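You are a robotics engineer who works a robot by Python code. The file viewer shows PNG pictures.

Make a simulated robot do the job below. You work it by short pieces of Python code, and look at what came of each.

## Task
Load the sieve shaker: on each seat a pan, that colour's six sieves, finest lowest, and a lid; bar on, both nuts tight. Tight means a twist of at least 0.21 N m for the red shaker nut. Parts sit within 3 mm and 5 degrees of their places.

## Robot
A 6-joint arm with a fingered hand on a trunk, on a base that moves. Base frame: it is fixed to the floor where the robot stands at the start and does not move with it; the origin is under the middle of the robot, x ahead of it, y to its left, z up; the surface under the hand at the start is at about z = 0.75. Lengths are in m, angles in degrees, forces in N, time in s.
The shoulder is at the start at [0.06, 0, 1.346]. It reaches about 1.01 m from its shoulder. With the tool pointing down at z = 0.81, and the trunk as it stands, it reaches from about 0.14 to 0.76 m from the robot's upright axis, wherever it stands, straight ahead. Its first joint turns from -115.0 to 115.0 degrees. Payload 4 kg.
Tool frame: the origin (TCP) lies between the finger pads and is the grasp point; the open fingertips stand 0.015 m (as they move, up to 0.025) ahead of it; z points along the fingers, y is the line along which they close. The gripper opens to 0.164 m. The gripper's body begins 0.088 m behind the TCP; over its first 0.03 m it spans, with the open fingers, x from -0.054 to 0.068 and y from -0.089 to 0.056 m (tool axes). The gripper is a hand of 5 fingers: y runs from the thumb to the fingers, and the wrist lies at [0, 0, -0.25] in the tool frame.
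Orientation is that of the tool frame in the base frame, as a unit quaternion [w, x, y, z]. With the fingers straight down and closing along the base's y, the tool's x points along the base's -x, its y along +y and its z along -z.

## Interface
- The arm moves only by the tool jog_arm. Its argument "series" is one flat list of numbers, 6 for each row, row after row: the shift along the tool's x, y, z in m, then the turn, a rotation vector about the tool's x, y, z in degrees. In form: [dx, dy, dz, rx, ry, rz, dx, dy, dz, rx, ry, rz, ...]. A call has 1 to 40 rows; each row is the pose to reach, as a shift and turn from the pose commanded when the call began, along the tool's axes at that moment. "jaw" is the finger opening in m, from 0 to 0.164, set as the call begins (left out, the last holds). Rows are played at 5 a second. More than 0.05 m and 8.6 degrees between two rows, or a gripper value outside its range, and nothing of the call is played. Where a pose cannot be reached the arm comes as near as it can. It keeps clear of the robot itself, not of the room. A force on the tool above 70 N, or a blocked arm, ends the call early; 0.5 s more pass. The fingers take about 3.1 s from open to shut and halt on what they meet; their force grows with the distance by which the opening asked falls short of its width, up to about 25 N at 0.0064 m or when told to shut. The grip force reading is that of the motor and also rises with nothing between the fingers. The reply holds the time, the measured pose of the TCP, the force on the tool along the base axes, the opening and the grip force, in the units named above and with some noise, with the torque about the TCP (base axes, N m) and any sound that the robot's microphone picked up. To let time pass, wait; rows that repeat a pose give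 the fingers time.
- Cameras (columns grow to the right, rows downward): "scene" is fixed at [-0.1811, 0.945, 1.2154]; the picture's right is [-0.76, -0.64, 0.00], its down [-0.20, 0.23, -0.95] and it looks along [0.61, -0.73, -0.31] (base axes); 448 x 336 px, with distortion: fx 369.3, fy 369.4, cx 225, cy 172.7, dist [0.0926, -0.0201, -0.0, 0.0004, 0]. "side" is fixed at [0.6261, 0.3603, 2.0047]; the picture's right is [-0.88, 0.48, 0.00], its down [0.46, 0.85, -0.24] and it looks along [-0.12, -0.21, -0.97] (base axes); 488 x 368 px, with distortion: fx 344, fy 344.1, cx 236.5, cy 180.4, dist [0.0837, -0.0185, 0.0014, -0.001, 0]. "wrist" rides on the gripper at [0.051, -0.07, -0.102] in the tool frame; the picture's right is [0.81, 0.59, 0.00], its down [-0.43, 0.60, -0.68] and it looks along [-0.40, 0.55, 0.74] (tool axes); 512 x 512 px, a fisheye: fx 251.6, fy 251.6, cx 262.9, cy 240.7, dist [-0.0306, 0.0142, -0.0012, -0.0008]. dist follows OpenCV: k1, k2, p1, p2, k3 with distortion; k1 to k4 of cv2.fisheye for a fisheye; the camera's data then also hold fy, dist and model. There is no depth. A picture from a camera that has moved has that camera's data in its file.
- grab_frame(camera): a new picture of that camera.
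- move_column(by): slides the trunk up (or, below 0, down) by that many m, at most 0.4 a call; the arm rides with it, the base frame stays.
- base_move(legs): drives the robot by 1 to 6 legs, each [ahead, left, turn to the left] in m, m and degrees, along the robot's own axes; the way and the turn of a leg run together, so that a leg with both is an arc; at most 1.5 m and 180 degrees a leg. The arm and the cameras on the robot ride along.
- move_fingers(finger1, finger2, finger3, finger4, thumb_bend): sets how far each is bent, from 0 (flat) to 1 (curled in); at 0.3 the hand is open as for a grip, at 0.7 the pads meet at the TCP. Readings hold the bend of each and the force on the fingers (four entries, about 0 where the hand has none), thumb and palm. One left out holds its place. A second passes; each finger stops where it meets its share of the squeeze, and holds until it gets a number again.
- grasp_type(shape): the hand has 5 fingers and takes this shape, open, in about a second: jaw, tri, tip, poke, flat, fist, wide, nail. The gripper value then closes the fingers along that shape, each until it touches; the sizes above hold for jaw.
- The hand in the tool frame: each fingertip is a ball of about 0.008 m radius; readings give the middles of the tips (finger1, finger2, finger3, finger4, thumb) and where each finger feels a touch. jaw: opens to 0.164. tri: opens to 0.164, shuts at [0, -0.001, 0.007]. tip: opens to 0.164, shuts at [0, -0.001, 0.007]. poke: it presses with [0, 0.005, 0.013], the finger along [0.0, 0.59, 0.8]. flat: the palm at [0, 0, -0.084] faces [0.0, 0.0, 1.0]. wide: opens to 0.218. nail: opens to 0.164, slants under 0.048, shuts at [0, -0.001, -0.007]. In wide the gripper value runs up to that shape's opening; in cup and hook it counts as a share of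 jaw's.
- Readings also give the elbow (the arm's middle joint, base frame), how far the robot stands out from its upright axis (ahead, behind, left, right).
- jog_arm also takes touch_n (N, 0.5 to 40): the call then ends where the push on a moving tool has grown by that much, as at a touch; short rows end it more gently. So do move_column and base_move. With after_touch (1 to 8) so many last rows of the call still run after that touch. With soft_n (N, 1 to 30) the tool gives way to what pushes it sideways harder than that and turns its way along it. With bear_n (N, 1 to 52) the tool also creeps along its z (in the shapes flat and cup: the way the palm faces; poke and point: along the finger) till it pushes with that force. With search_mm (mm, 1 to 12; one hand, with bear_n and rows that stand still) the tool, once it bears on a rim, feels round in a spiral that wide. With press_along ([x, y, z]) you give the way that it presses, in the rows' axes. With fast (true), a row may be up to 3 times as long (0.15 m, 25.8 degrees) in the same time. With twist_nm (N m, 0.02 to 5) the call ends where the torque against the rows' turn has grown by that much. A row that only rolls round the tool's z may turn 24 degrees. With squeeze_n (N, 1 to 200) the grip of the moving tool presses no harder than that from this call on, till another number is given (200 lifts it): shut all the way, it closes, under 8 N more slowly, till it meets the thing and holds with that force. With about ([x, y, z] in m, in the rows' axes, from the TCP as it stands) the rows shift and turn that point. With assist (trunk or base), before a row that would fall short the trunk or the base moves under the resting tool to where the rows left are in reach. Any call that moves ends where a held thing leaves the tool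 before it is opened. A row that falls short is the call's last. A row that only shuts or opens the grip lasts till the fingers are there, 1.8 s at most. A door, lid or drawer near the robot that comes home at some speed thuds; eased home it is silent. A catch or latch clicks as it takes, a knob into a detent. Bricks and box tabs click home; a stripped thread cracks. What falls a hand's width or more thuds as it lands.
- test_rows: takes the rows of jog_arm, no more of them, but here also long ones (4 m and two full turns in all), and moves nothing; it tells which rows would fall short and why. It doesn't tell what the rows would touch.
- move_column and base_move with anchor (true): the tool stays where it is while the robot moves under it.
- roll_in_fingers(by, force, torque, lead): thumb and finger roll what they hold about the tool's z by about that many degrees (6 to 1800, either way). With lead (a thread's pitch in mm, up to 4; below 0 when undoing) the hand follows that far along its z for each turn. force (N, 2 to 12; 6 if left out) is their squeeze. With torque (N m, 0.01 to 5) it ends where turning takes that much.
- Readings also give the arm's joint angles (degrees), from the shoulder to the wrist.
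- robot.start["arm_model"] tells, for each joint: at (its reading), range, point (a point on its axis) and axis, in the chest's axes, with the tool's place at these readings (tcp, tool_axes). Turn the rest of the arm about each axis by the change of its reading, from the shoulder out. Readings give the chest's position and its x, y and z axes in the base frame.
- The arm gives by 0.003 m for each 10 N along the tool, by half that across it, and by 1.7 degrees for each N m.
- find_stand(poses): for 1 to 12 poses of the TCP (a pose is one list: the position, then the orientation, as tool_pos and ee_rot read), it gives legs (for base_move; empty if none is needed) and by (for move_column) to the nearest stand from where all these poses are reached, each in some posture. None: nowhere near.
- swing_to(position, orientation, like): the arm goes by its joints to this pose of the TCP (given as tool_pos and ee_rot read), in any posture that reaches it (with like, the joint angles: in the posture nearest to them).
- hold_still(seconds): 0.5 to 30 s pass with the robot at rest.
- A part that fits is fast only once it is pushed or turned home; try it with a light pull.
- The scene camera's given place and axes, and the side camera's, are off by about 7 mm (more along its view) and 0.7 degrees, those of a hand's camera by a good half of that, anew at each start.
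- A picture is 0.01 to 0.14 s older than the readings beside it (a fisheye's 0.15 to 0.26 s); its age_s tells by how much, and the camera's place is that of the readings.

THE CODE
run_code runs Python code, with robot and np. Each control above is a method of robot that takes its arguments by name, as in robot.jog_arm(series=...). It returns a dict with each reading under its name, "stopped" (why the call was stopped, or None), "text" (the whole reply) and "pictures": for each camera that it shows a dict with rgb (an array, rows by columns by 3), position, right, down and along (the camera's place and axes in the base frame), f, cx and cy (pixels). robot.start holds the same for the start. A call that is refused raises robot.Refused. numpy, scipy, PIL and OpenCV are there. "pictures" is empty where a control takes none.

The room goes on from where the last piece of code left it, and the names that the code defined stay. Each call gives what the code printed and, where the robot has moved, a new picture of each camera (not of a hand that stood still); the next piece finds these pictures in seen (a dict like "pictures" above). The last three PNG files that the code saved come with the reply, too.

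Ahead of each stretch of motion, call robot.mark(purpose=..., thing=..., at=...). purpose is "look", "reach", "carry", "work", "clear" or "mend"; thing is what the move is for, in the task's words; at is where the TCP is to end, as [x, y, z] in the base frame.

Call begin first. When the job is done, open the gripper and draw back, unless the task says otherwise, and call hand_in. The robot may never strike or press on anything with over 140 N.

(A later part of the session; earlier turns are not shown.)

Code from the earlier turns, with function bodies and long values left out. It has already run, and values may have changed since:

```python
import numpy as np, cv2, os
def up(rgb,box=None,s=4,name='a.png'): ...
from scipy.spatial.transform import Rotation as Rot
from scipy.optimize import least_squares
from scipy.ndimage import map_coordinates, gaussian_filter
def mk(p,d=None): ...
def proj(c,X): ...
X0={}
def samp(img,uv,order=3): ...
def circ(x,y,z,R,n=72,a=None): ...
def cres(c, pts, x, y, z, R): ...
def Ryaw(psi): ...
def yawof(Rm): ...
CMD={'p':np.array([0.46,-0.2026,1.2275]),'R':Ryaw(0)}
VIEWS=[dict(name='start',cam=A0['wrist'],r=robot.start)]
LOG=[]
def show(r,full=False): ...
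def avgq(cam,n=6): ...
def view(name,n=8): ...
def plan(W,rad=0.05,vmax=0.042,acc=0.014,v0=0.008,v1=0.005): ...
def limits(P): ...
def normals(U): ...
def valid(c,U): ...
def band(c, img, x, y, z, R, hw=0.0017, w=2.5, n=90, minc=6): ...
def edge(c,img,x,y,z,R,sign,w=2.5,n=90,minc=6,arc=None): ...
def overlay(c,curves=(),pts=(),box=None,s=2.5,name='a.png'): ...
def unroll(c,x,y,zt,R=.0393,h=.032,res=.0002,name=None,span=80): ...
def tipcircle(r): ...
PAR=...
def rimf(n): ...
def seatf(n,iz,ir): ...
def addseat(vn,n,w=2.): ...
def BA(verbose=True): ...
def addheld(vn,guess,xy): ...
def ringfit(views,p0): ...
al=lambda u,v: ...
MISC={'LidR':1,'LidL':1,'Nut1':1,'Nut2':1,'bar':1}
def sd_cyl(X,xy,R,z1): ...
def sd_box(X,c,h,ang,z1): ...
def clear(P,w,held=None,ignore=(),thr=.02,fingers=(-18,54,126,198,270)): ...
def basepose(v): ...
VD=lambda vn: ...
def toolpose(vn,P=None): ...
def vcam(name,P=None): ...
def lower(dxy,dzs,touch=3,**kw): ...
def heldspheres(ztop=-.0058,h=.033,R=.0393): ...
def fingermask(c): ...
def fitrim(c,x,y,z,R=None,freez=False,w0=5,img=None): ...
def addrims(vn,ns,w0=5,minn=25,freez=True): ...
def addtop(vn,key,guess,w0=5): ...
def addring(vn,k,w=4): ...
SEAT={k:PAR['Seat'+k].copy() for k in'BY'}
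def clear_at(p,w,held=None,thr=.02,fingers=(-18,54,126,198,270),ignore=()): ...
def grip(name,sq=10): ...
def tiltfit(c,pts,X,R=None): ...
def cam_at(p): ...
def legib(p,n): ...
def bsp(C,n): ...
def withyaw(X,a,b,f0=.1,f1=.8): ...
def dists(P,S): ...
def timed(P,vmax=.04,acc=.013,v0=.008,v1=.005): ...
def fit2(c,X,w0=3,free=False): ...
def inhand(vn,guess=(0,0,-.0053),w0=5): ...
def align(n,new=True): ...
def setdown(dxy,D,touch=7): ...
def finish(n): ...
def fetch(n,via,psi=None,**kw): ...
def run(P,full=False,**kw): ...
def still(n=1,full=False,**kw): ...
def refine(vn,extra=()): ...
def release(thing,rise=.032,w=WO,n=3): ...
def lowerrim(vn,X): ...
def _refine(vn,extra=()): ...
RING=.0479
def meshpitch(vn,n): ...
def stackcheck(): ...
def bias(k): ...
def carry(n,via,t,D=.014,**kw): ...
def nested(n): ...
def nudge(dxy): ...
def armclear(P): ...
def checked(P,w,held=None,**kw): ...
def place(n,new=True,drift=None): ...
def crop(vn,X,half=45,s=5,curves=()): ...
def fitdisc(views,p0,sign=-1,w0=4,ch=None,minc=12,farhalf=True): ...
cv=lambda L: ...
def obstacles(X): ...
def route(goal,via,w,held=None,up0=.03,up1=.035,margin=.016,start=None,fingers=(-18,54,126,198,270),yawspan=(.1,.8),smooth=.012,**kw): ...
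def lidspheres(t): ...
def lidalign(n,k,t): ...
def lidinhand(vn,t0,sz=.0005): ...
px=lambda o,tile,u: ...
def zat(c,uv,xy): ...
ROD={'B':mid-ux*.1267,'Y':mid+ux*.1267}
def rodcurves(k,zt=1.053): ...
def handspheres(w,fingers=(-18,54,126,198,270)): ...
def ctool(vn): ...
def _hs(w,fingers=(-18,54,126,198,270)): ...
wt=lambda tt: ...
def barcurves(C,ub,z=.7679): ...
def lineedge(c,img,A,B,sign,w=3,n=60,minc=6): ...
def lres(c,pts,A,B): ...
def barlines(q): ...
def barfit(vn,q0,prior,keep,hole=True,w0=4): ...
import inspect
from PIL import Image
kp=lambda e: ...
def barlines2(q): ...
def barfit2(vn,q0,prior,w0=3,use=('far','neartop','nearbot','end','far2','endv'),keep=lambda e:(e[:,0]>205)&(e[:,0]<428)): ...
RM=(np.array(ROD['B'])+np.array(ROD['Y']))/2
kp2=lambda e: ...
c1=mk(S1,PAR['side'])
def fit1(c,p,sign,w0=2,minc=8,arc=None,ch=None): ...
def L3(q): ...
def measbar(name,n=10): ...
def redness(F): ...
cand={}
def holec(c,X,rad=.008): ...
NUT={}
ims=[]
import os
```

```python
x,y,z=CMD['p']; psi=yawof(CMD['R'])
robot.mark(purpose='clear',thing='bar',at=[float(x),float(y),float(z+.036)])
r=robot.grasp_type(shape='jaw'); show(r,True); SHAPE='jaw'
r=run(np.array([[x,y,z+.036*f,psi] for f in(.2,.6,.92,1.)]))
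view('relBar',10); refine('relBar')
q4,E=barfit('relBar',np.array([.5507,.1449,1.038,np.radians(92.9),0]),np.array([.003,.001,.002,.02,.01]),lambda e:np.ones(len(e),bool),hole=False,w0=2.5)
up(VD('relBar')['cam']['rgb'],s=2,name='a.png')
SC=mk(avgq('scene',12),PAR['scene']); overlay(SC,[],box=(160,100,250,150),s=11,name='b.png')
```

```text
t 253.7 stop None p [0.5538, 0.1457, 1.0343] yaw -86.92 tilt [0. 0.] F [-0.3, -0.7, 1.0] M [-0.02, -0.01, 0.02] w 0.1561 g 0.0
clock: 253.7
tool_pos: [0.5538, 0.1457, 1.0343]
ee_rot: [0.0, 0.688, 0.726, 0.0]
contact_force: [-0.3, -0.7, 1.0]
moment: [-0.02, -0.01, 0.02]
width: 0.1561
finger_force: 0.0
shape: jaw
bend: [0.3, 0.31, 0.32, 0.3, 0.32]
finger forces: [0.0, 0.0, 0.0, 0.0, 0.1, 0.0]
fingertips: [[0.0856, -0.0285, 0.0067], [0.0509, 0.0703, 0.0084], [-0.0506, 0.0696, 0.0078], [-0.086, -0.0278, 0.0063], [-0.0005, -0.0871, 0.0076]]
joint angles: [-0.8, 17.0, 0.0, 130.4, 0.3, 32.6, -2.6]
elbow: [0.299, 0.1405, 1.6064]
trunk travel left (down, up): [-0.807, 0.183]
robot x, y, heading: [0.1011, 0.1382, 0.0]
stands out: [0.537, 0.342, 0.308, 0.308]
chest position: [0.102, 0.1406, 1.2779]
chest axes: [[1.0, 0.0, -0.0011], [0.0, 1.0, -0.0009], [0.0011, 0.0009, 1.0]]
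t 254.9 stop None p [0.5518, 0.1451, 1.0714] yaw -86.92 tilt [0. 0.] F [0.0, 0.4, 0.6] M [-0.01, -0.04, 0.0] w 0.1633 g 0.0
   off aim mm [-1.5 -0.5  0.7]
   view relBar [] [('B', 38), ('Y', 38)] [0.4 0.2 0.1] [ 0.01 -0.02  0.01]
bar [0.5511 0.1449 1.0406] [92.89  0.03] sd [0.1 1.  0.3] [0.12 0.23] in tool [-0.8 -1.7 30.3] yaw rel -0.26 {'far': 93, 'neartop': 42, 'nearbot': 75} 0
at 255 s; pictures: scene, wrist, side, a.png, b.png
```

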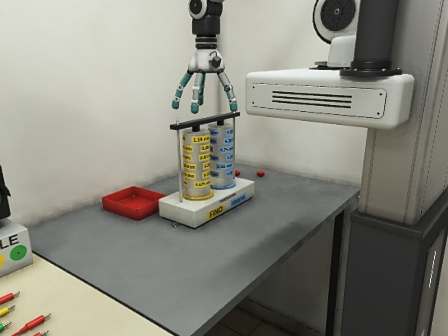

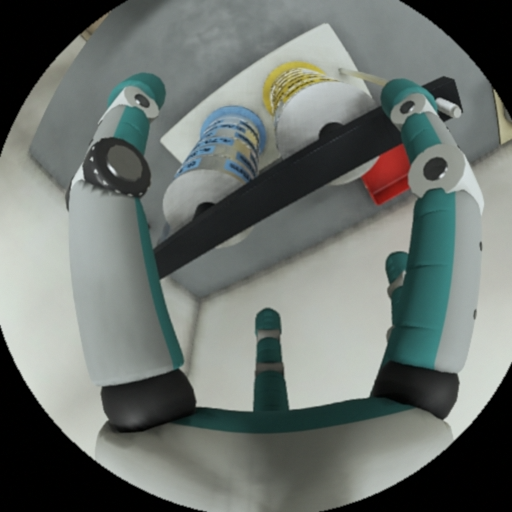

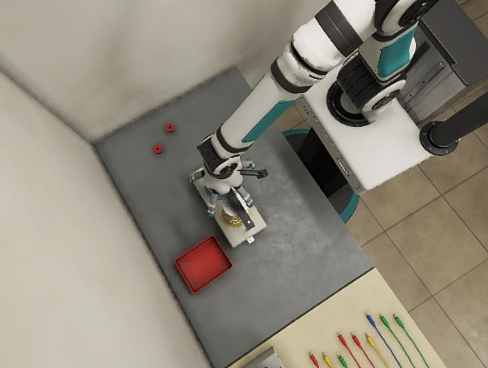

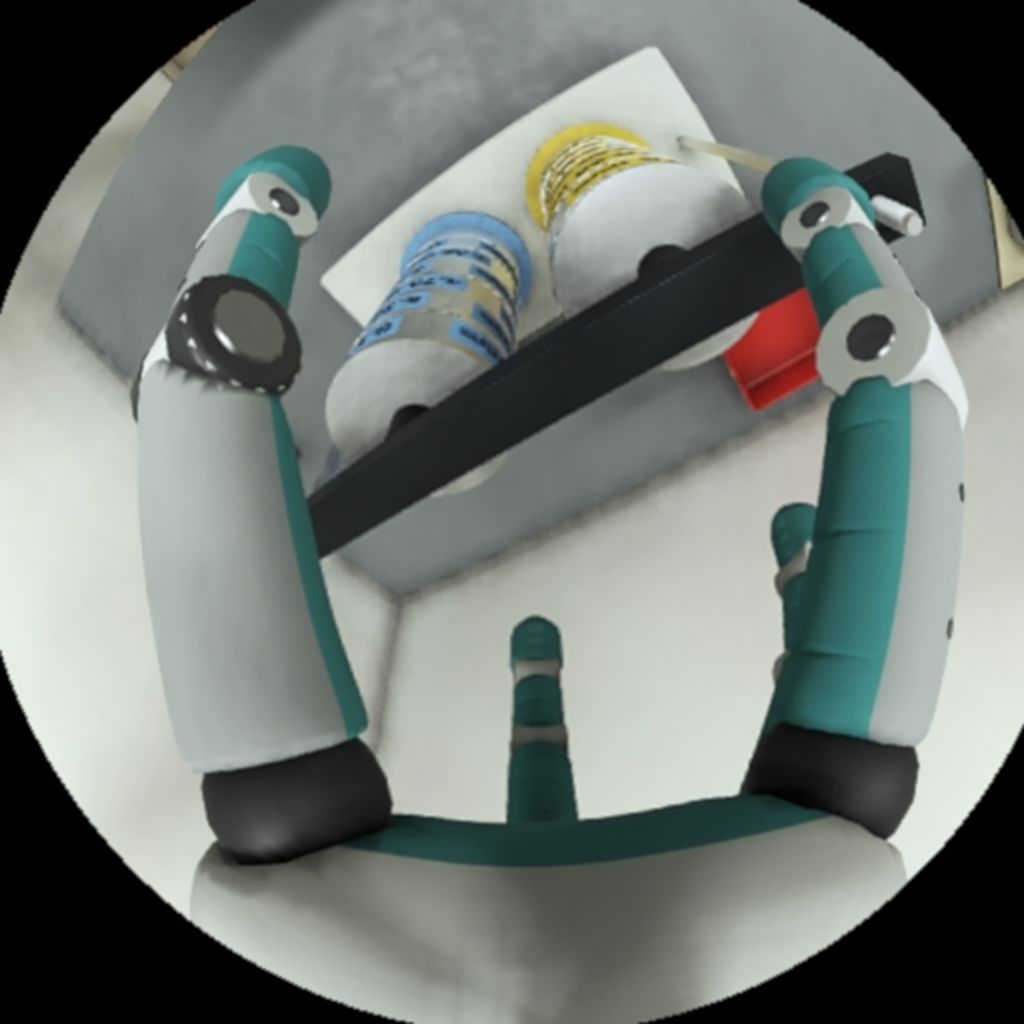

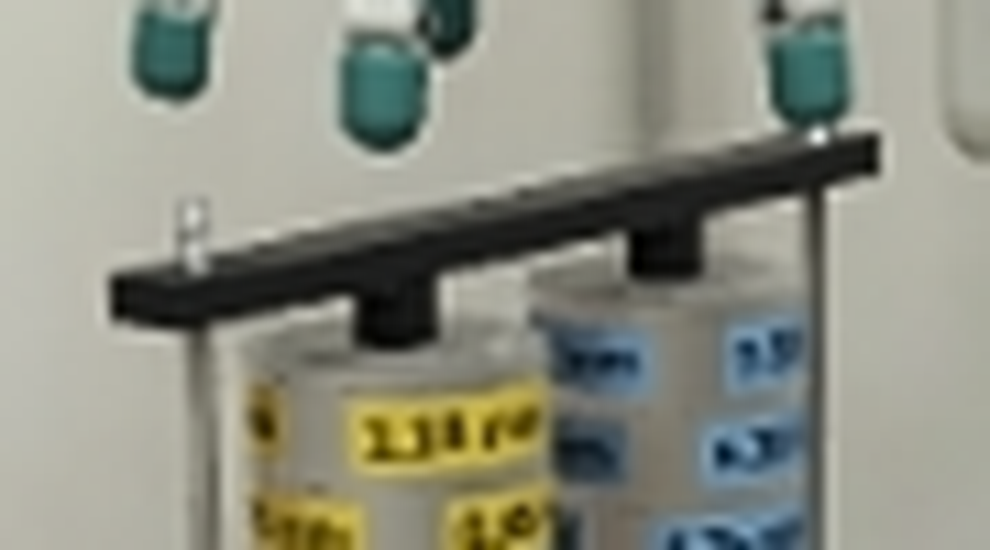

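```python
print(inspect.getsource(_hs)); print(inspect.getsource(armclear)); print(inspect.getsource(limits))
_obst2=obstacles
ONROD={}
def obstacles(X):
    o=_obst2(X); o['barOn']=sd_box(X,RM,(.012,.145),2.95,1.038)
    for k,zt in ONROD.items(): o['nut'+k]=sd_cyl(X,ROD[k],.016,zt)
    return o
for n in NUT: X0[n]=NUT[n].copy()
WN=.048
G=[*NUT['Nut1'][:2],.770+.028,100.]
P=route(G,[[.57,.02,1.10],[.6,-.13,1.02]],.075,up0=.008,up1=.04,margin=.02,yawspan=(.0,.88),vmax=.047)
print(P.round(3))
wf=lambda t:max(WN,.164-.0106*max(t-1.2,0))
print(clear(P,wf,thr=.03)); checked(P,wf)
```

```text
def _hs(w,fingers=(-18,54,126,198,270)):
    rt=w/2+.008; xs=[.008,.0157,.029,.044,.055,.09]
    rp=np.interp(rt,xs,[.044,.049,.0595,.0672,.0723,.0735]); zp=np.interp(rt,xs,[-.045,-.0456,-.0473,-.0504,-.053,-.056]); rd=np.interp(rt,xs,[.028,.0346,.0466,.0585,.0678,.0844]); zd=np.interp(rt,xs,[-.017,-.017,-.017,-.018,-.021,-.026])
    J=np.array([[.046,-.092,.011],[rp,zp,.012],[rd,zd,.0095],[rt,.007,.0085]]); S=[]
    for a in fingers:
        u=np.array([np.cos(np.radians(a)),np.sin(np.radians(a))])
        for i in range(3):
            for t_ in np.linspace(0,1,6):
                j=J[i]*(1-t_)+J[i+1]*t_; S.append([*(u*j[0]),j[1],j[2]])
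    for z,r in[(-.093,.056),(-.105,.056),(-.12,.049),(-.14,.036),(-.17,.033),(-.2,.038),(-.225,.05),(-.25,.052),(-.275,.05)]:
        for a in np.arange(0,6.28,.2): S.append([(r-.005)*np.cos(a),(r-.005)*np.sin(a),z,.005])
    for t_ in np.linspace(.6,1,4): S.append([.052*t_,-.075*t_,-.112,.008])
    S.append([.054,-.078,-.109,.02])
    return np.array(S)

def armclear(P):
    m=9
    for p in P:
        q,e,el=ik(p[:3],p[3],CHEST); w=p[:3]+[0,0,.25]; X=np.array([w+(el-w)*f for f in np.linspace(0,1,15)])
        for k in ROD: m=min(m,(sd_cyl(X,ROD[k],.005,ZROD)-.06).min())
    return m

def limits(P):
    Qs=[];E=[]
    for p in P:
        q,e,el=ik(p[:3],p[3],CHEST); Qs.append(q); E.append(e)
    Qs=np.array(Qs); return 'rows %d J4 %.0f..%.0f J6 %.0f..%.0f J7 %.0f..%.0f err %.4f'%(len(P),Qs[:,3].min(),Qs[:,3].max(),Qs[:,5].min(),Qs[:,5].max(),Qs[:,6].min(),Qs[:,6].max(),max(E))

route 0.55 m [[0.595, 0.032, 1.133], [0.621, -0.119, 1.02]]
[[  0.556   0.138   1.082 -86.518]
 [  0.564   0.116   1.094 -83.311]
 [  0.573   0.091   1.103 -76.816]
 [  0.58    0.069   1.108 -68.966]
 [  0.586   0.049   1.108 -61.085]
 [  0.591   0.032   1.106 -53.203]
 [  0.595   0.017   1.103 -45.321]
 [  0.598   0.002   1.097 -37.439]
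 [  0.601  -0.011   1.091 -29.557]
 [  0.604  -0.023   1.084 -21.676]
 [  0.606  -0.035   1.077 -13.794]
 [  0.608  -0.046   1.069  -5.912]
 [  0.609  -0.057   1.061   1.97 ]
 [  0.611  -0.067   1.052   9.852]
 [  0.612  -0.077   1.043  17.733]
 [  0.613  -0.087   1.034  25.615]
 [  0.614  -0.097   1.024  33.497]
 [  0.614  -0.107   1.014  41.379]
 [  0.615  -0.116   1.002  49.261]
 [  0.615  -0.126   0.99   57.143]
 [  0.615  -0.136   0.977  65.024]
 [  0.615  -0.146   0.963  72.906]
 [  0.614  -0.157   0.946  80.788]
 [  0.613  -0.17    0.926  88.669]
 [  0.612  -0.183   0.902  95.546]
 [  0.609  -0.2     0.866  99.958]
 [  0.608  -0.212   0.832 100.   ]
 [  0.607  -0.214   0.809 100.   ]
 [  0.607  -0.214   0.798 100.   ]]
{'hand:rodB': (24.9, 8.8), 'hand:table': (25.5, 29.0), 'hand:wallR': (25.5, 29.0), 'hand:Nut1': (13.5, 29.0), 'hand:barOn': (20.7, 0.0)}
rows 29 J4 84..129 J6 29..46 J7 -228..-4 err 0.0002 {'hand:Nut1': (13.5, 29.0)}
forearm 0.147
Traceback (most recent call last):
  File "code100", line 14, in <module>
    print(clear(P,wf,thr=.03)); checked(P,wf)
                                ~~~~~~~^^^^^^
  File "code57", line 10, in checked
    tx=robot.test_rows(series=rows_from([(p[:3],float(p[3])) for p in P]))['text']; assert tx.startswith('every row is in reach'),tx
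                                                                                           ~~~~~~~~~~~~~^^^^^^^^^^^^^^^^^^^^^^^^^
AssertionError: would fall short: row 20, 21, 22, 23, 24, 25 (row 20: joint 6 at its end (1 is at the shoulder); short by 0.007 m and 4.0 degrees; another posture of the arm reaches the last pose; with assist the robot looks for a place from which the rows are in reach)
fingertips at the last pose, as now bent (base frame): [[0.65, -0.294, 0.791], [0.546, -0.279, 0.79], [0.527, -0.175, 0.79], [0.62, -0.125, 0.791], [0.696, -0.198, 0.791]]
at 255 s; pictures: scene, wrist, side
```

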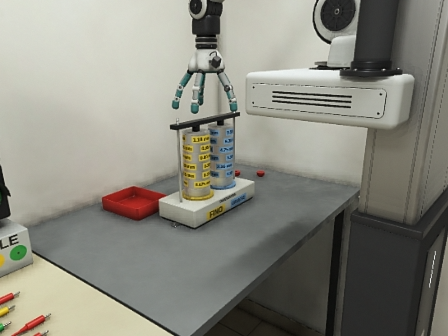

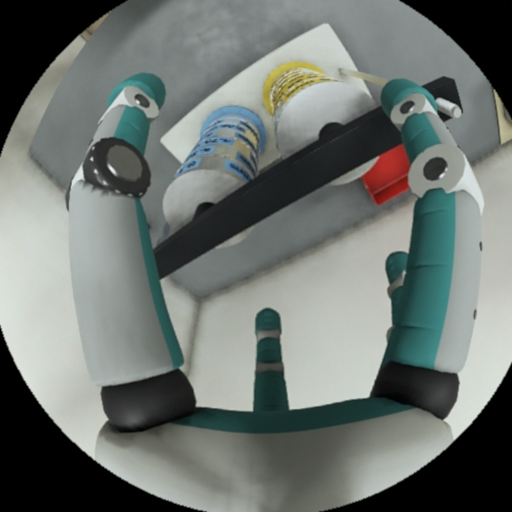

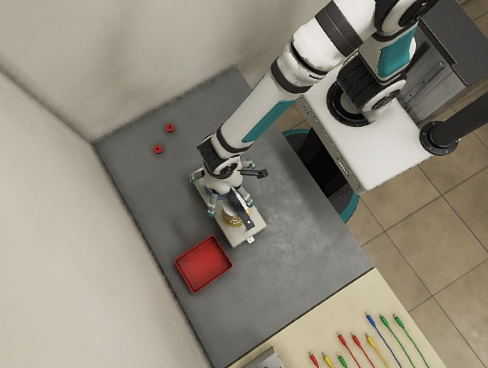

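```python
G=[*NUT['Nut1'][:2],.770+.026,-24.]
P=route(G,[[.59,.03,1.125],[.62,-.12,1.02]],.10,up0=.008,up1=.04,margin=.02,yawspan=(.05,.85),vmax=.042)
print(P.round(3))
print(clear(P,wf,thr=.035)); checked(P,wf)
```

```text
route 0.54 m [[0.561, -0.013, 1.118], [0.586, -0.131, 0.984]]
[[  0.553   0.136   1.08  -86.98 ]
 [  0.555   0.11    1.089 -86.753]
 [  0.557   0.071   1.096 -84.196]
 [  0.56    0.03    1.097 -78.879]
 [  0.564  -0.01    1.089 -71.826]
 [  0.569  -0.041   1.072 -64.605]
 [  0.573  -0.067   1.051 -57.385]
 [  0.578  -0.089   1.028 -50.164]
 [  0.582  -0.111   1.002 -42.944]
 [  0.587  -0.134   0.972 -35.723]
 [  0.593  -0.157   0.938 -29.283]
 [  0.598  -0.179   0.903 -25.157]
 [  0.603  -0.199   0.866 -24.   ]
 [  0.606  -0.211   0.832 -24.   ]
 [  0.607  -0.214   0.807 -24.   ]
 [  0.607  -0.214   0.796 -24.   ]]
{'hand:rodB': (22.9, 5.9), 'hand:table': (23.5, 16.0), 'hand:wallR': (26.2, 16.0), 'hand:Nut1': (12.0, 16.0), 'hand:barOn': (19.8, 6.9)}
rows 16 J4 84..130 J6 29..43 J7 -104..-4 err 0.0001 {'hand:Nut1': (12.0, 16.0)}
forearm 0.147
at 255 s; pictures: scene, wrist, side
```

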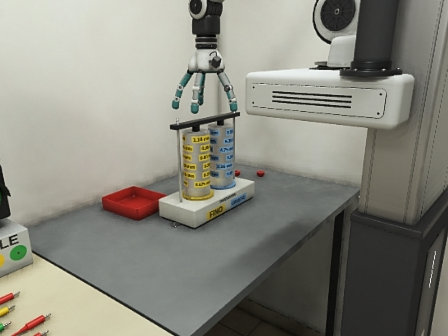

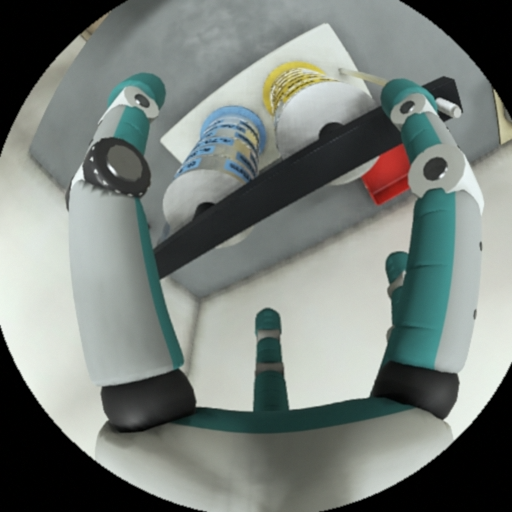

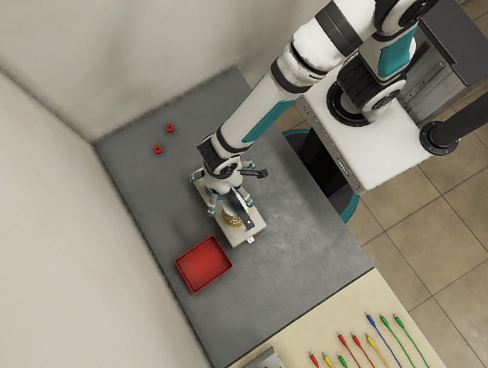

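```python
G=[*NUT['Nut1'][:2],.7715,-24.]
P=route(G,[[.561,-.013,1.118],[.586,-.131,.984]],.075,up0=.008,up1=.06,margin=.028,yawspan=(.05,.8),vmax=.04,v1=.003,acc=.011)
print(P.round(3)); print(clear(P,wf,thr=.035)); checked(P,wf,ok=('hand:table',))
assert clear(P,wf,thr=.035)['hand:rodB'][0]>15
robot.mark(purpose='reach',thing='first red nut',at=[float(v) for v in G[:3]])
r=run(P,jaw=WN,full=True)
view('atNut1',10); up(VD('atNut1')['cam']['rgb'],s=2,name='a.png')
```

```text
route 0.57 m [[0.565, -0.047, 1.125], [0.588, -0.094, 0.995]]
[[  0.553   0.136   1.08  -86.98 ]
 [  0.555   0.114   1.087 -86.892]
 [  0.557   0.08    1.095 -85.08 ]
 [  0.56    0.041   1.101 -80.59 ]
 [  0.564   0.001   1.101 -74.172]
 [  0.568  -0.032   1.092 -67.333]
 [  0.573  -0.056   1.073 -60.494]
 [  0.578  -0.074   1.048 -53.655]
 [  0.583  -0.089   1.021 -46.815]
 [  0.587  -0.106   0.993 -39.976]
 [  0.592  -0.126   0.962 -33.183]
 [  0.596  -0.149   0.929 -27.693]
 [  0.6    -0.172   0.897 -24.528]
 [  0.604  -0.193   0.864 -24.   ]
 [  0.606  -0.209   0.829 -24.   ]
 [  0.607  -0.214   0.799 -24.   ]
 [  0.607  -0.214   0.78  -24.   ]
 [  0.607  -0.214   0.772 -24.   ]]
{'hand:rodB': (24.9, 2.3), 'hand:table': (-1.0, 18.0), 'hand:wallR': (26.2, 18.0), 'hand:Nut1': (5.5, 17.0), 'hand:Nut2': (23.1, 18.0), 'hand:barOn': (20.7, 0.0)}
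rows 18 J4 82..130 J6 28..44 J7 -104..-3 err 0.0001 {'hand:table': (-1.0, 18.0), 'hand:Nut1': (5.5, 17.0)}
forearm 0.139
t 259.3 stop None p [0.6072, -0.2139, 0.7703] yaw -24.13 tilt [0.21 0.42] F [-0.2, -0.3, -0.7] M [-0.02, -0.04, 0.01] w 0.0475 g 0.1
clock: 259.3
tool_pos: [0.6072, -0.2139, 0.7703]
ee_rot: [-0.004, 0.209, 0.978, 0.001]
contact_force: [-0.2, -0.3, -0.7]
moment: [-0.02, -0.04, 0.01]
width: 0.0475
finger_force: 0.1
shape: jaw
bend: [0.58, 0.58, 0.58, 0.59, 0.58]
finger forces: [0.0, 0.0, 0.0, 0.0, 0.1, 0.0]
fingertips: [[0.0298, -0.0101, 0.0054], [0.0188, 0.0257, 0.0072], [-0.0192, 0.026, 0.0061], [-0.0302, -0.0081, 0.0056], [0.0001, -0.0318, 0.0071]]
joint angles: [38.3, 70.2, 0.0, 81.9, -0.3, 28.1, -104.0]
elbow: [0.4318, -0.0746, 1.362]
joints allow a turn about the tool's z of: [270.0, -70.0]
trunk travel left (down, up): [-0.807, 0.183]
robot x, y, heading: [0.1011, 0.1382, 0.0]
stands out: [0.574, 0.342, 0.308, 0.425]
chest position: [0.1019, 0.1381, 1.2792]
chest axes: [[1.0, 0.0, -0.0017], [0.0, 1.0, 0.0007], [0.0017, -0.0007, 1.0]]
   off aim mm [ 0.   0.5 -1.2]
at 259 s; pictures: scene, wrist, side, a.png
```

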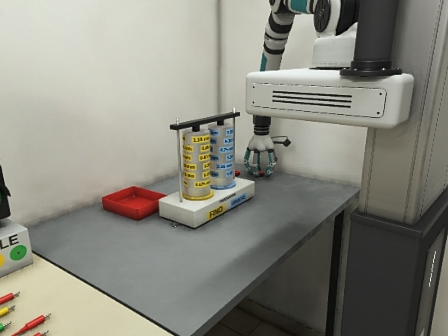

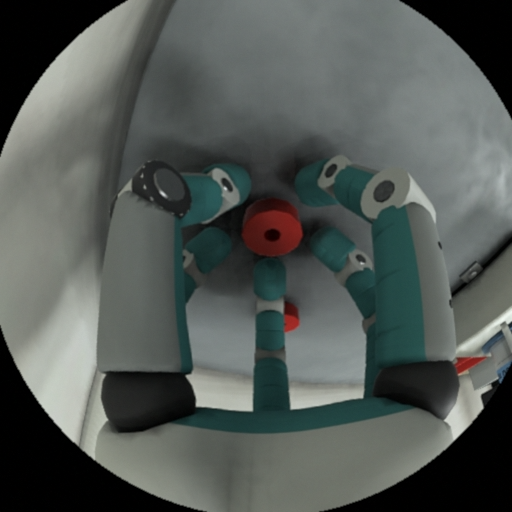

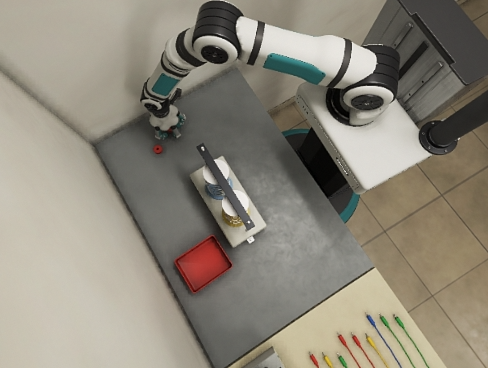

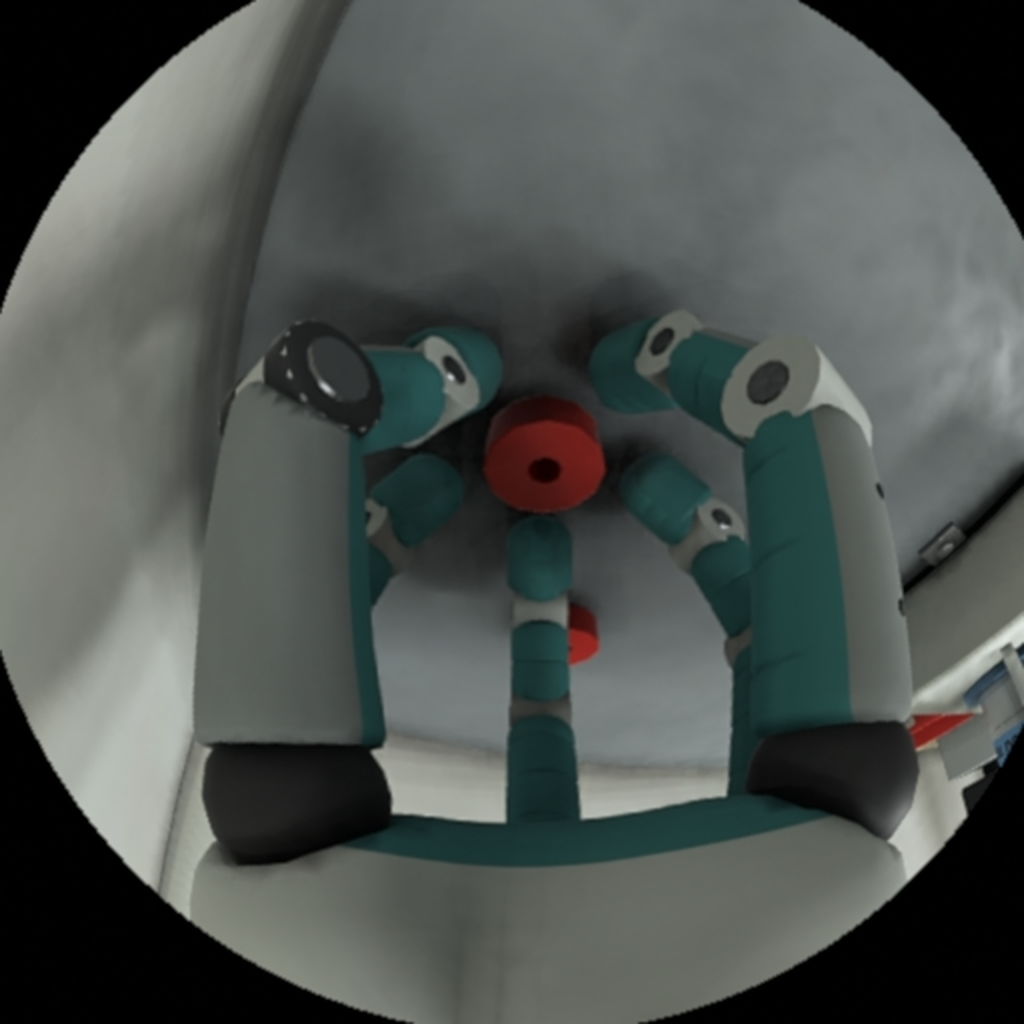

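```python
def nutfit(vn,X,R=.0156,fixz=False,show_=True,name='a.png',tilt=False,usehole=True):
    c=vcam(vn); F=c['f32']; red=gaussian_filter(F[...,0],.5); p=np.array([*X,R],float); c2=dict(c)
    rd=gaussian_filter(redness(F),.5)
    for w in(4,2,1.3):
        e=edge(c2,red,*p,-1,w=w,n=96,minc=10); e2=edge(c2,rd,*p,-1,w=w,n=96,minc=10); h=edge(c2,red,*p[:3],.0042,1,w=min(w,3),n=24,minc=10) if usehole else np.zeros((0,2))
        e=e2
        def f(q):
            return np.r_[cres(c,e,*q[:4])/.5,cres(c,h,*q[:3],q[4])/.5 if len(h) else [],(q[2]-X[2])/(1e-6 if fixz else .004),(q[3]-R)/(.002 if fixz else 1e-6),(q[4]-.0042)/.0005]
        s=least_squares(f,np.r_[p,.0042]+0,loss='soft_l1',x_scale=1e-3); p=s.x[:4]
    tp,Rm=toolpose(vn); o=Rm.T@(p[:3]-tp)
    print('nut',p.round(4),'hole r %.4f'%s.x[4],len(e),len(h),'in tool',(o*1e3).round(1),'world off',((p[:3]-tp)*1e3).round(1))
    if show_:
        u=proj(c,p[:3])[0]; overlay(c,[circ(*p,24),circ(*p[:3],s.x[4],12)],[e,h],box=(int(u[0]-60),int(u[1]-65),int(u[0]+60),int(u[1]+55)),s=7,name=name)
    return p,o
p,o=nutfit('atNut1',NUT['Nut1'],fixz=True)
print(tipcircle(LOG[-1]))
```

```text
nut [ 0.607  -0.2132  0.774   0.0157] hole r 0.0042 96 24 in tool [ 0.8  0.5 -3.3] world off [-0.5  0.8  3.3]
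(array([-0.    ,  0.0003,  0.0317]), array([-0.0002, -0.0001,  0.0003, -0.0004,  0.0003]))
at 259 s; pictures: a.png
```

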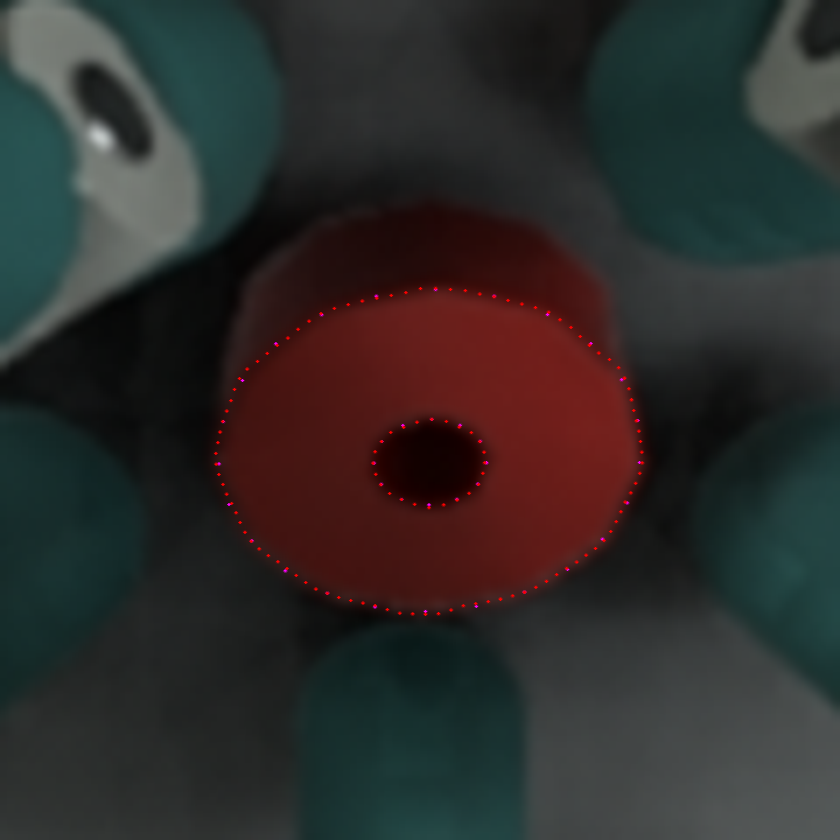

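```python
RN=.0157
x,y,z=CMD['p']; psi=yawof(CMD['R'])
r=run(np.array([[x-.0004,y+.0006,z-.0018,psi]]*4),jaw=0,squeeze_n=22,full=True)
view('gripNut1',10); print(tipcircle(LOG[-1]))
tp,Rm=toolpose('gripNut1'); p,o=nutfit('gripNut1',tp+Rm@[0,0,-.005],R=RN)
```

```text
t 260.6 stop None p [0.6078, -0.2144, 0.7682] yaw -24.13 tilt [-0.04  0.36] F [0.4, 0.6, 0.8] M [0.02, 0.0, 0.0] w 0.0258 g 19.9
clock: 260.6
tool_pos: [0.6078, -0.2144, 0.7682]
ee_rot: [-0.003, 0.209, 0.978, -0.001]
contact_force: [0.4, 0.6, 0.8]
mean force: [-0.16, 0.08, 0.74]
moment: [0.02, 0.0, 0.0]
width: 0.0258
finger_force: 19.9
shape: jaw
bend: [0.63, 0.64, 0.63, 0.63, 0.64]
finger forces: [1.9, 2.5, 2.3, 2.6, 2.6, 0.0]
fingertips: [[0.021, -0.0072, 0.0071], [0.0114, 0.0168, 0.0063], [-0.0124, 0.017, 0.0071], [-0.022, -0.0073, 0.0074], [0.0, -0.0222, 0.0069]]
touch: [[0.0141, -0.0079, 0.0077], [0.0085, 0.0123, 0.0071], [-0.0077, 0.0136, 0.0071], [-0.0157, -0.0062, 0.007], [-0.0007, -0.0147, 0.0065]]
joint angles: [38.3, 70.5, 0.0, 81.7, -0.3, 28.0, -103.9]
elbow: [0.4314, -0.0762, 1.3566]
joints allow a turn about the tool's z of: [270.0, -70.0]
trunk travel left (down, up): [-0.807, 0.183]
robot x, y, heading: [0.1011, 0.1382, 0.0]
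stands out: [0.57, 0.342, 0.308, 0.42]
chest position: [0.1018, 0.1381, 1.2792]
chest axes: [[1.0, 0.0, -0.0016], [0.0, 1.0, 0.0007], [0.0016, -0.0007, 1.0]]
   off aim mm [ 1.  -0.8 -1. ]
(array([-0.0006, -0.0011,  0.0218]), array([ 0.0006, -0.0003, -0.0002,  0.0005, -0.0007]))
nut [ 0.607  -0.214   0.773   0.0157] hole r 0.0042 89 24 in tool [ 0.3 -0.4 -4.3] world off [-0.4 -0.2  4.3]
at 261 s; pictures: scene, wrist, side, a.png
```

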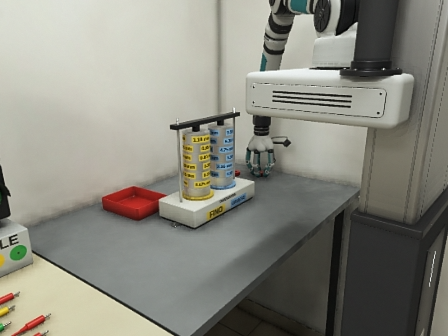

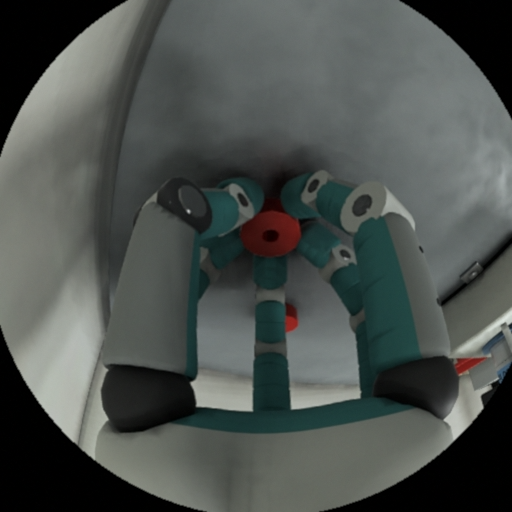

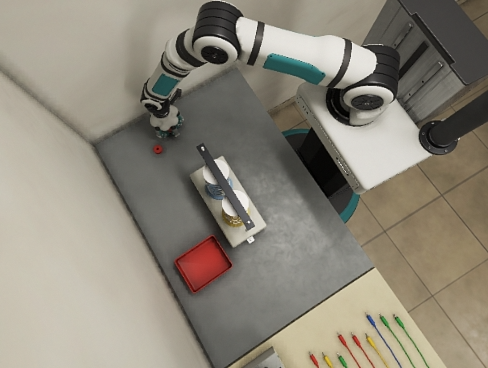

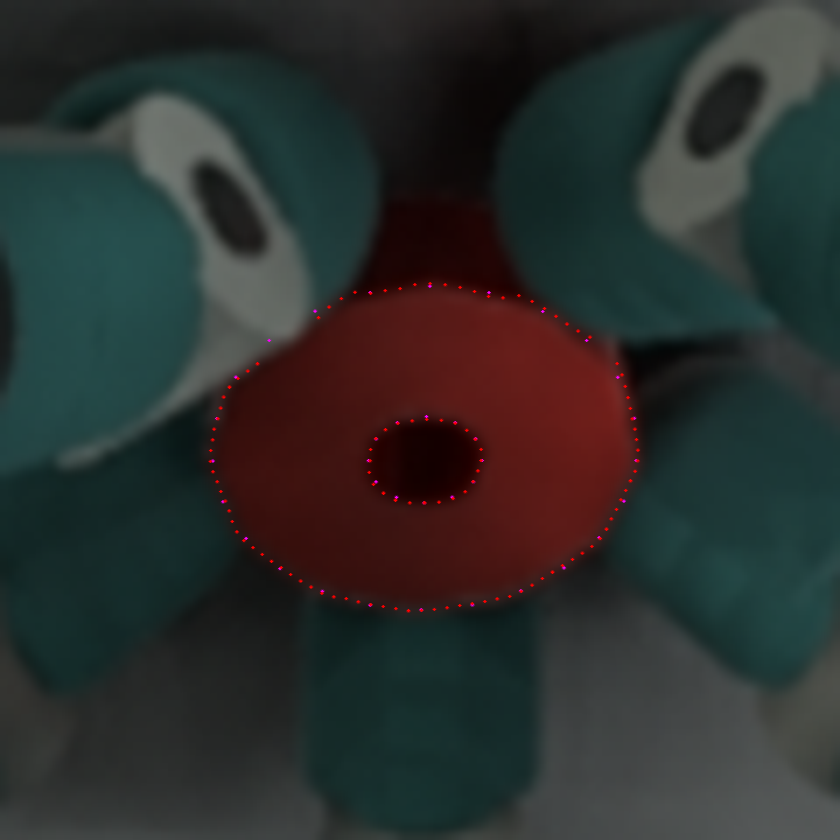

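```python
MISC.pop('Nut1',None)
HN=np.array([[.011*np.cos(a),.011*np.sin(a),.002,.006] for a in np.arange(0,6.28,.4)]+[[.005*np.cos(a),.005*np.sin(a),.0075,.0052] for a in np.arange(0,6.28,.8)])
PS1=61.
G=[*(np.array(ROD['B'])-(Ryaw(PS1)@[.0002,-.0004,0])[:2]),1.054+.0127+.022,PS1]
P=route(G,[[.6,-.16,.95],[.575,-.05,1.11]],.028,held=HN,up0=.03,up1=.012,margin=.022,yawspan=(.2,.97),vmax=.045)
print(P.round(3)); cl=clear(P,.028,HN,thr=.035); print(cl); checked(P,.028,HN,ok=('hand:table',))
assert cl['hand:wallR'][0]>18
robot.mark(purpose='carry',thing='first red nut',at=[float(G[0]),float(G[1]),1.062])
r=run(P,full=True)
robot.grab_frame(camera='wrist'); view('hovNut1',10); up(VD('hovNut1')['cam']['rgb'],s=2,name='b.png')
print(tipcircle(LOG[-1]))
tp,Rm=toolpose('hovNut1'); p,o=nutfit('hovNut1',tp+Rm@[0,0,-.0043],R=RN)
```

```text
route 0.48 m [[0.6, -0.18, 0.935], [0.572, -0.052, 1.144]]
[[  0.607  -0.214   0.783 -24.   ]
 [  0.606  -0.211   0.81  -24.   ]
 [  0.605  -0.202   0.848 -24.   ]
 [  0.602  -0.189   0.89  -22.474]
 [  0.599  -0.174   0.926 -16.263]
 [  0.596  -0.161   0.954  -8.711]
 [  0.593  -0.149   0.977  -1.072]
 [  0.591  -0.138   0.998   6.566]
 [  0.588  -0.127   1.017  14.205]
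 [  0.586  -0.115   1.035  21.844]
 [  0.583  -0.103   1.054  29.482]
 [  0.58   -0.089   1.072  37.121]
 [  0.577  -0.073   1.091  44.76 ]
 [  0.572  -0.051   1.11   51.926]
 [  0.567  -0.027   1.119  57.117]
 [  0.561  -0.002   1.114  60.219]
 [  0.557   0.016   1.099  61.   ]
 [  0.557   0.019   1.089  61.   ]]
{'hand:rodB': (23.8, 18.0), 'hand:table': (-3.7, 0.0), 'hand:wallR': (27.8, 0.0), 'hand:Nut2': (28.8, 0.0), 'held:rodB': (22.0, 18.0), 'held:table': (-0.9, 0.0)}
rows 18 J4 83..126 J6 28..47 J7 -170..-104 err 0.0002 {'hand:table': (-3.7, 0.0), 'held:table': (-0.9, 0.0)}
forearm 0.142
t 265.2 stop None p [0.5574, 0.0206, 1.0903] yaw 60.93 tilt [-0.02  0.26] F [0.4, -0.4, -0.9] M [-0.04, -0.01, -0.03] w 0.0263 g 22.3
clock: 265.2
tool_pos: [0.5574, 0.0206, 1.0903]
ee_rot: [-0.002, -0.507, 0.862, 0.001]
contact_force: [0.4, -0.4, -0.9]
moment: [-0.04, -0.01, -0.03]
width: 0.0263
finger_force: 22.3
shape: jaw
bend: [0.65, 0.65, 0.65, 0.64, 0.64]
finger forces: [19.2, 19.9, 20.2, 19.4, 23.9, 0.0]
fingertips: [[0.019, -0.0062, 0.0043], [0.0109, 0.0153, 0.0064], [-0.0128, 0.0146, 0.0062], [-0.02, -0.0064, 0.0059], [-0.0002, -0.0196, 0.0059]]
touch: [[0.0144, -0.0065, 0.0041], [0.0082, 0.0121, 0.0056], [-0.0084, 0.0122, 0.0062], [-0.0152, -0.0059, 0.0058], [0.0001, -0.016, 0.0062]]
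joint angles: [16.9, 12.6, 0.0, 125.5, 0.0, 42.2, -168.0]
elbow: [0.2683, 0.1071, 1.6146]
joints allow a turn about the tool's z of: [340.0, 0.0]
trunk travel left (down, up): [-0.807, 0.183]
robot x, y, heading: [0.1011, 0.1382, 0.0]
stands out: [0.519, 0.342, 0.308, 0.308]
chest position: [0.1022, 0.138, 1.2775]
chest axes: [[1.0, 0.0, -0.001], [0.0, 1.0, -0.0004], [0.001, 0.0004, 1.0]]
   off aim mm [0.7 1.8 1.6]
(array([-0.0005, -0.0005,  0.0198]), array([ 0.0006, -0.0002, -0.0002,  0.0006, -0.0007]))
nut [0.5581 0.0194 1.0953 0.0157] hole r 0.0042 66 24 in tool [ 0.1 -0.7 -5.9] world off [ 0.5 -0.5  5.9]
at 265 s; pictures: scene, wrist, side, b.png, a.png
```

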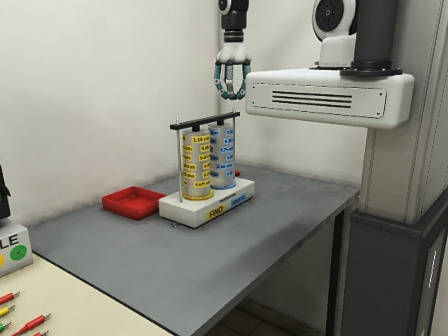

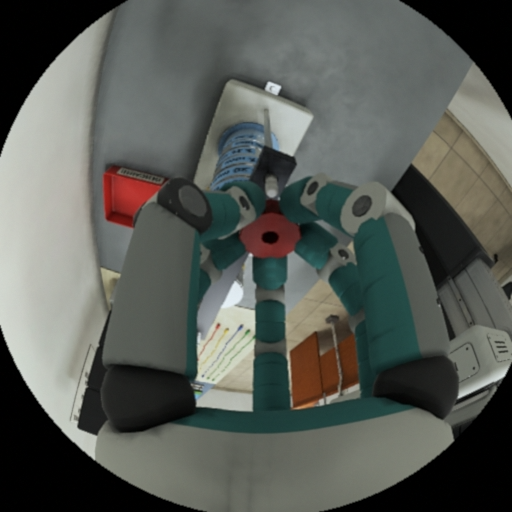

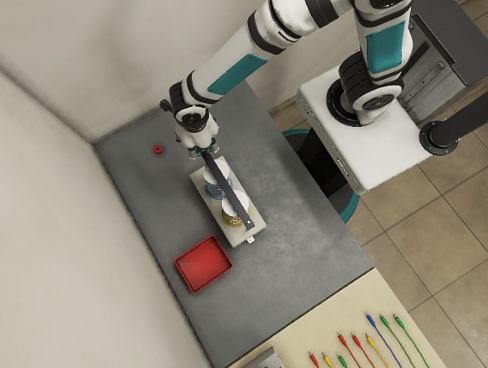

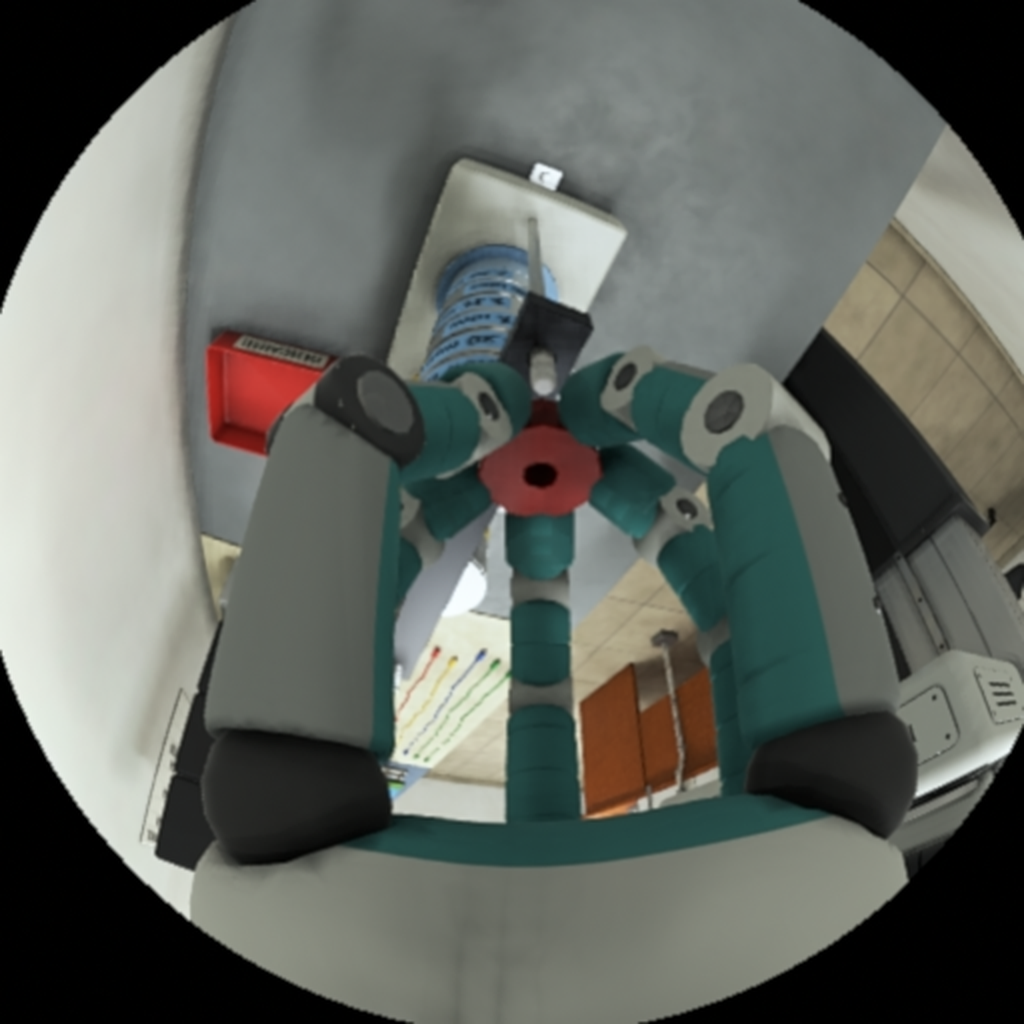

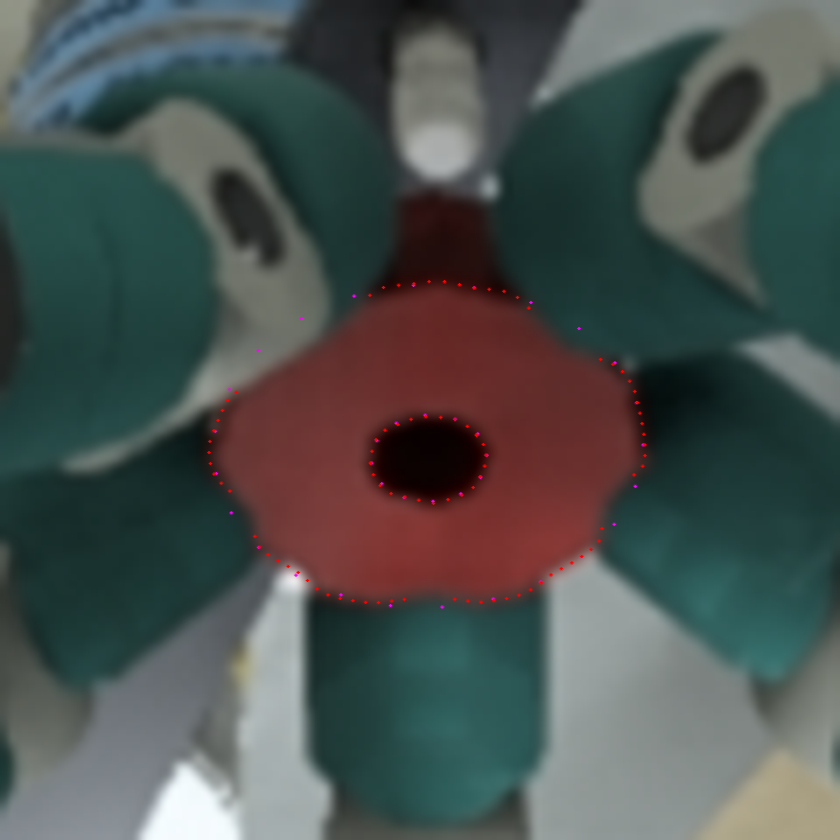

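```python
def nutpose(vn,o0,RP=.01605,name='a.png',th0=None,fixR=True):
    c=vcam(vn); tp,Rm=toolpose(vn); F=c['f32']; rd=gaussian_filter(redness(F),.5); red=gaussian_filter(F[...,0],.5)
    G_=gaussian_filter(F[...,1]-F[...,0],.7)
    def frame(q): return tp+Rm@q[:3], Rm@Rot.from_rotvec([q[3],q[4],0]).as_matrix()@Rot.from_rotvec([0,0,q[5]]).as_matrix()
    def poly(q,a,inset=0):
        C,R_=frame(q); rr=q[6]*np.cos(np.pi/12)/np.cos((a%(np.pi/6))-np.pi/12)-inset; return C+np.c_[rr*np.cos(a),rr*np.sin(a),0*a]@R_.T
    def hole(q,a): C,R_=frame(q); return C+np.c_[q[7]*np.cos(a),q[7]*np.sin(a),0*a]@R_.T
    def edges(fun,q,n,img,sign,w,minc):
        a=(np.arange(n)+.5)*2*np.pi/n; U=proj(c,fun(q,a)); T=proj(c,fun(q,a+.01))-proj(c,fun(q,a-.01)); T/=np.linalg.norm(T,axis=1)[:,None]; N=np.c_[T[:,1],-T[:,0]]; N*=np.sign(((U-U.mean(0))*N).sum(1))[:,None]
        s=np.arange(-w,w+.01,.05); S=lambda o:samp(img,U[:,None,:]+N[:,None,:]*(s[None,:,None]+o)); V=(S(.6)-S(-.6))*sign; j=V.argmax(1); ok=(j>0)&(j<len(s)-1)&(V.max(1)>minc)
        return a,U+N*s[j][:,None],N,ok,s[j]
    best=None
    for th in ([th0] if th0 is not None else np.radians([0,7.5,15,22.5])):
        q=np.r_[o0,0,0,th,RP,.0042]
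        for w in(3,2,1.5,1.5):
            a,Ue,N,ok,sj=edges(poly,q,120,rd,-1,w,8); ah,Uh,Nh,okh,_=edges(hole,q,24,red,1,w,8)
            if occl:
                d=poly(q,a)-frame(q)[0]; d=d@Rm; an=np.degrees(np.arctan2(d[:,1],d[:,0]))
                for fa,hw in occl: ok&=abs((an-fa+180)%360-180)>hw
            th_=q[5]
            def f(v):
                r=((proj(c,poly(v,a[ok]+th_-v[5]))-Ue[ok])*N[ok]).sum(1); rh=((proj(c,hole(v,ah[okh]+th_-v[5]))-Uh[okh])*Nh[okh]).sum(1)
                return np.r_[r/.25,rh/.3,(v[6]-RP)/(1e-6 if fixR else 1e-3),(v[2]-o0[2])/(.004 if fixR else 1e-6),(v[7]-.0042)/.0005]
            s=least_squares(f,q,loss='cauchy',x_scale=[1e-3]*3+[.05]*3+[1e-3]*2); q=s.x
        if best is None or s.cost/ok.sum()<best[0]: best=(s.cost/ok.sum(),q,Ue[ok],Uh[okh],s)
    cst,q,Ue,Uh,s=best; sd=np.sqrt(np.diag(np.linalg.inv(s.jac.T@s.jac)))
    C,R_=frame(q); bot=C+R_[:,2]*.017
    print(vn,'top in tool',(q[:3]*1e3).round(2),'tilt',np.degrees(q[3:5]).round(1),'+-',np.degrees(sd[3:5]).round(1),'th %.1f'%np.degrees(q[5]),'R',(q[6:]*1e3).round(2),'cost %.2f'%cst,len(Ue),'bottom in tool',((Rm.T@(bot-tp))*1e3).round(2))
    if name:
        u=proj(c,C)[0]; overlay(c,[poly(q,np.arange(12)*np.pi/6)],[Ue,Uh],box=(int(u[0]-45),int(u[1]-45),int(u[0]+45),int(u[1]+35)),s=10,name=name)
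    return q,C,R_
occl=[]
qn0,_,_=nutpose('atNut1',np.array([.0008,.0005,-.0033]),fixR=False,name=None)
RP=qn0[6]
occl=[(270,20),(-18,20)]
nutpose('gripNut1',np.array([.0003,-.0004,-.0043]),RP,name=None)
occl=[(270,32),(-20,22),(54,16),(126,16),(198,16)]
nutpose('atNut1',np.array([.0008,.0005,-.0033]),RP,name=None)
qn,Cn,Rn=nutpose('hovNut1',np.array([.0001,-.0007,-.0059]),RP)
c=vcam('hovNut1'); 
ub=np.array([np.cos(np.radians(92.9)),np.sin(np.radians(92.9))])
overlay(c,[circ(*ROD['B'],z,.004,12) for z in(1.054,1.038,.817)]+[circ(*SEAT['B'],PAR['zs'][1],RING,60)]+barcurves(np.array([.551,.1449]),ub,1.038),box=(210,70,330,210),s=7,name='b.png')
```

```text
atNut1 top in tool [ 0.76  0.53 -3.3 ] tilt [ 0.2 -0.1] +- [0.2 0.2] th 6.2 R [16.12  4.21] cost 0.15 120 bottom in tool [ 0.73  0.47 13.7 ]
gripNut1 top in tool [ 0.07 -0.12 -3.95] tilt [ 0.1 -0.6] +- [0.2 0.3] th 7.0 R [16.12  4.2 ] cost 0.17 94 bottom in tool [-0.1  -0.14 13.04]
atNut1 top in tool [ 0.81  0.36 -3.52] tilt [0.3 0.4] +- [0.3 0.3] th 6.1 R [16.12  4.2 ] cost 0.15 53 bottom in tool [ 0.93  0.26 13.48]
hovNut1 top in tool [ 0.23 -0.84 -6.21] tilt [0.3 0.2] +- [0.4 0.4] th 7.5 R [16.12  4.2 ] cost 0.27 52 bottom in tool [ 0.28 -0.92 10.79]
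at 265 s; pictures: a.png, b.png
```

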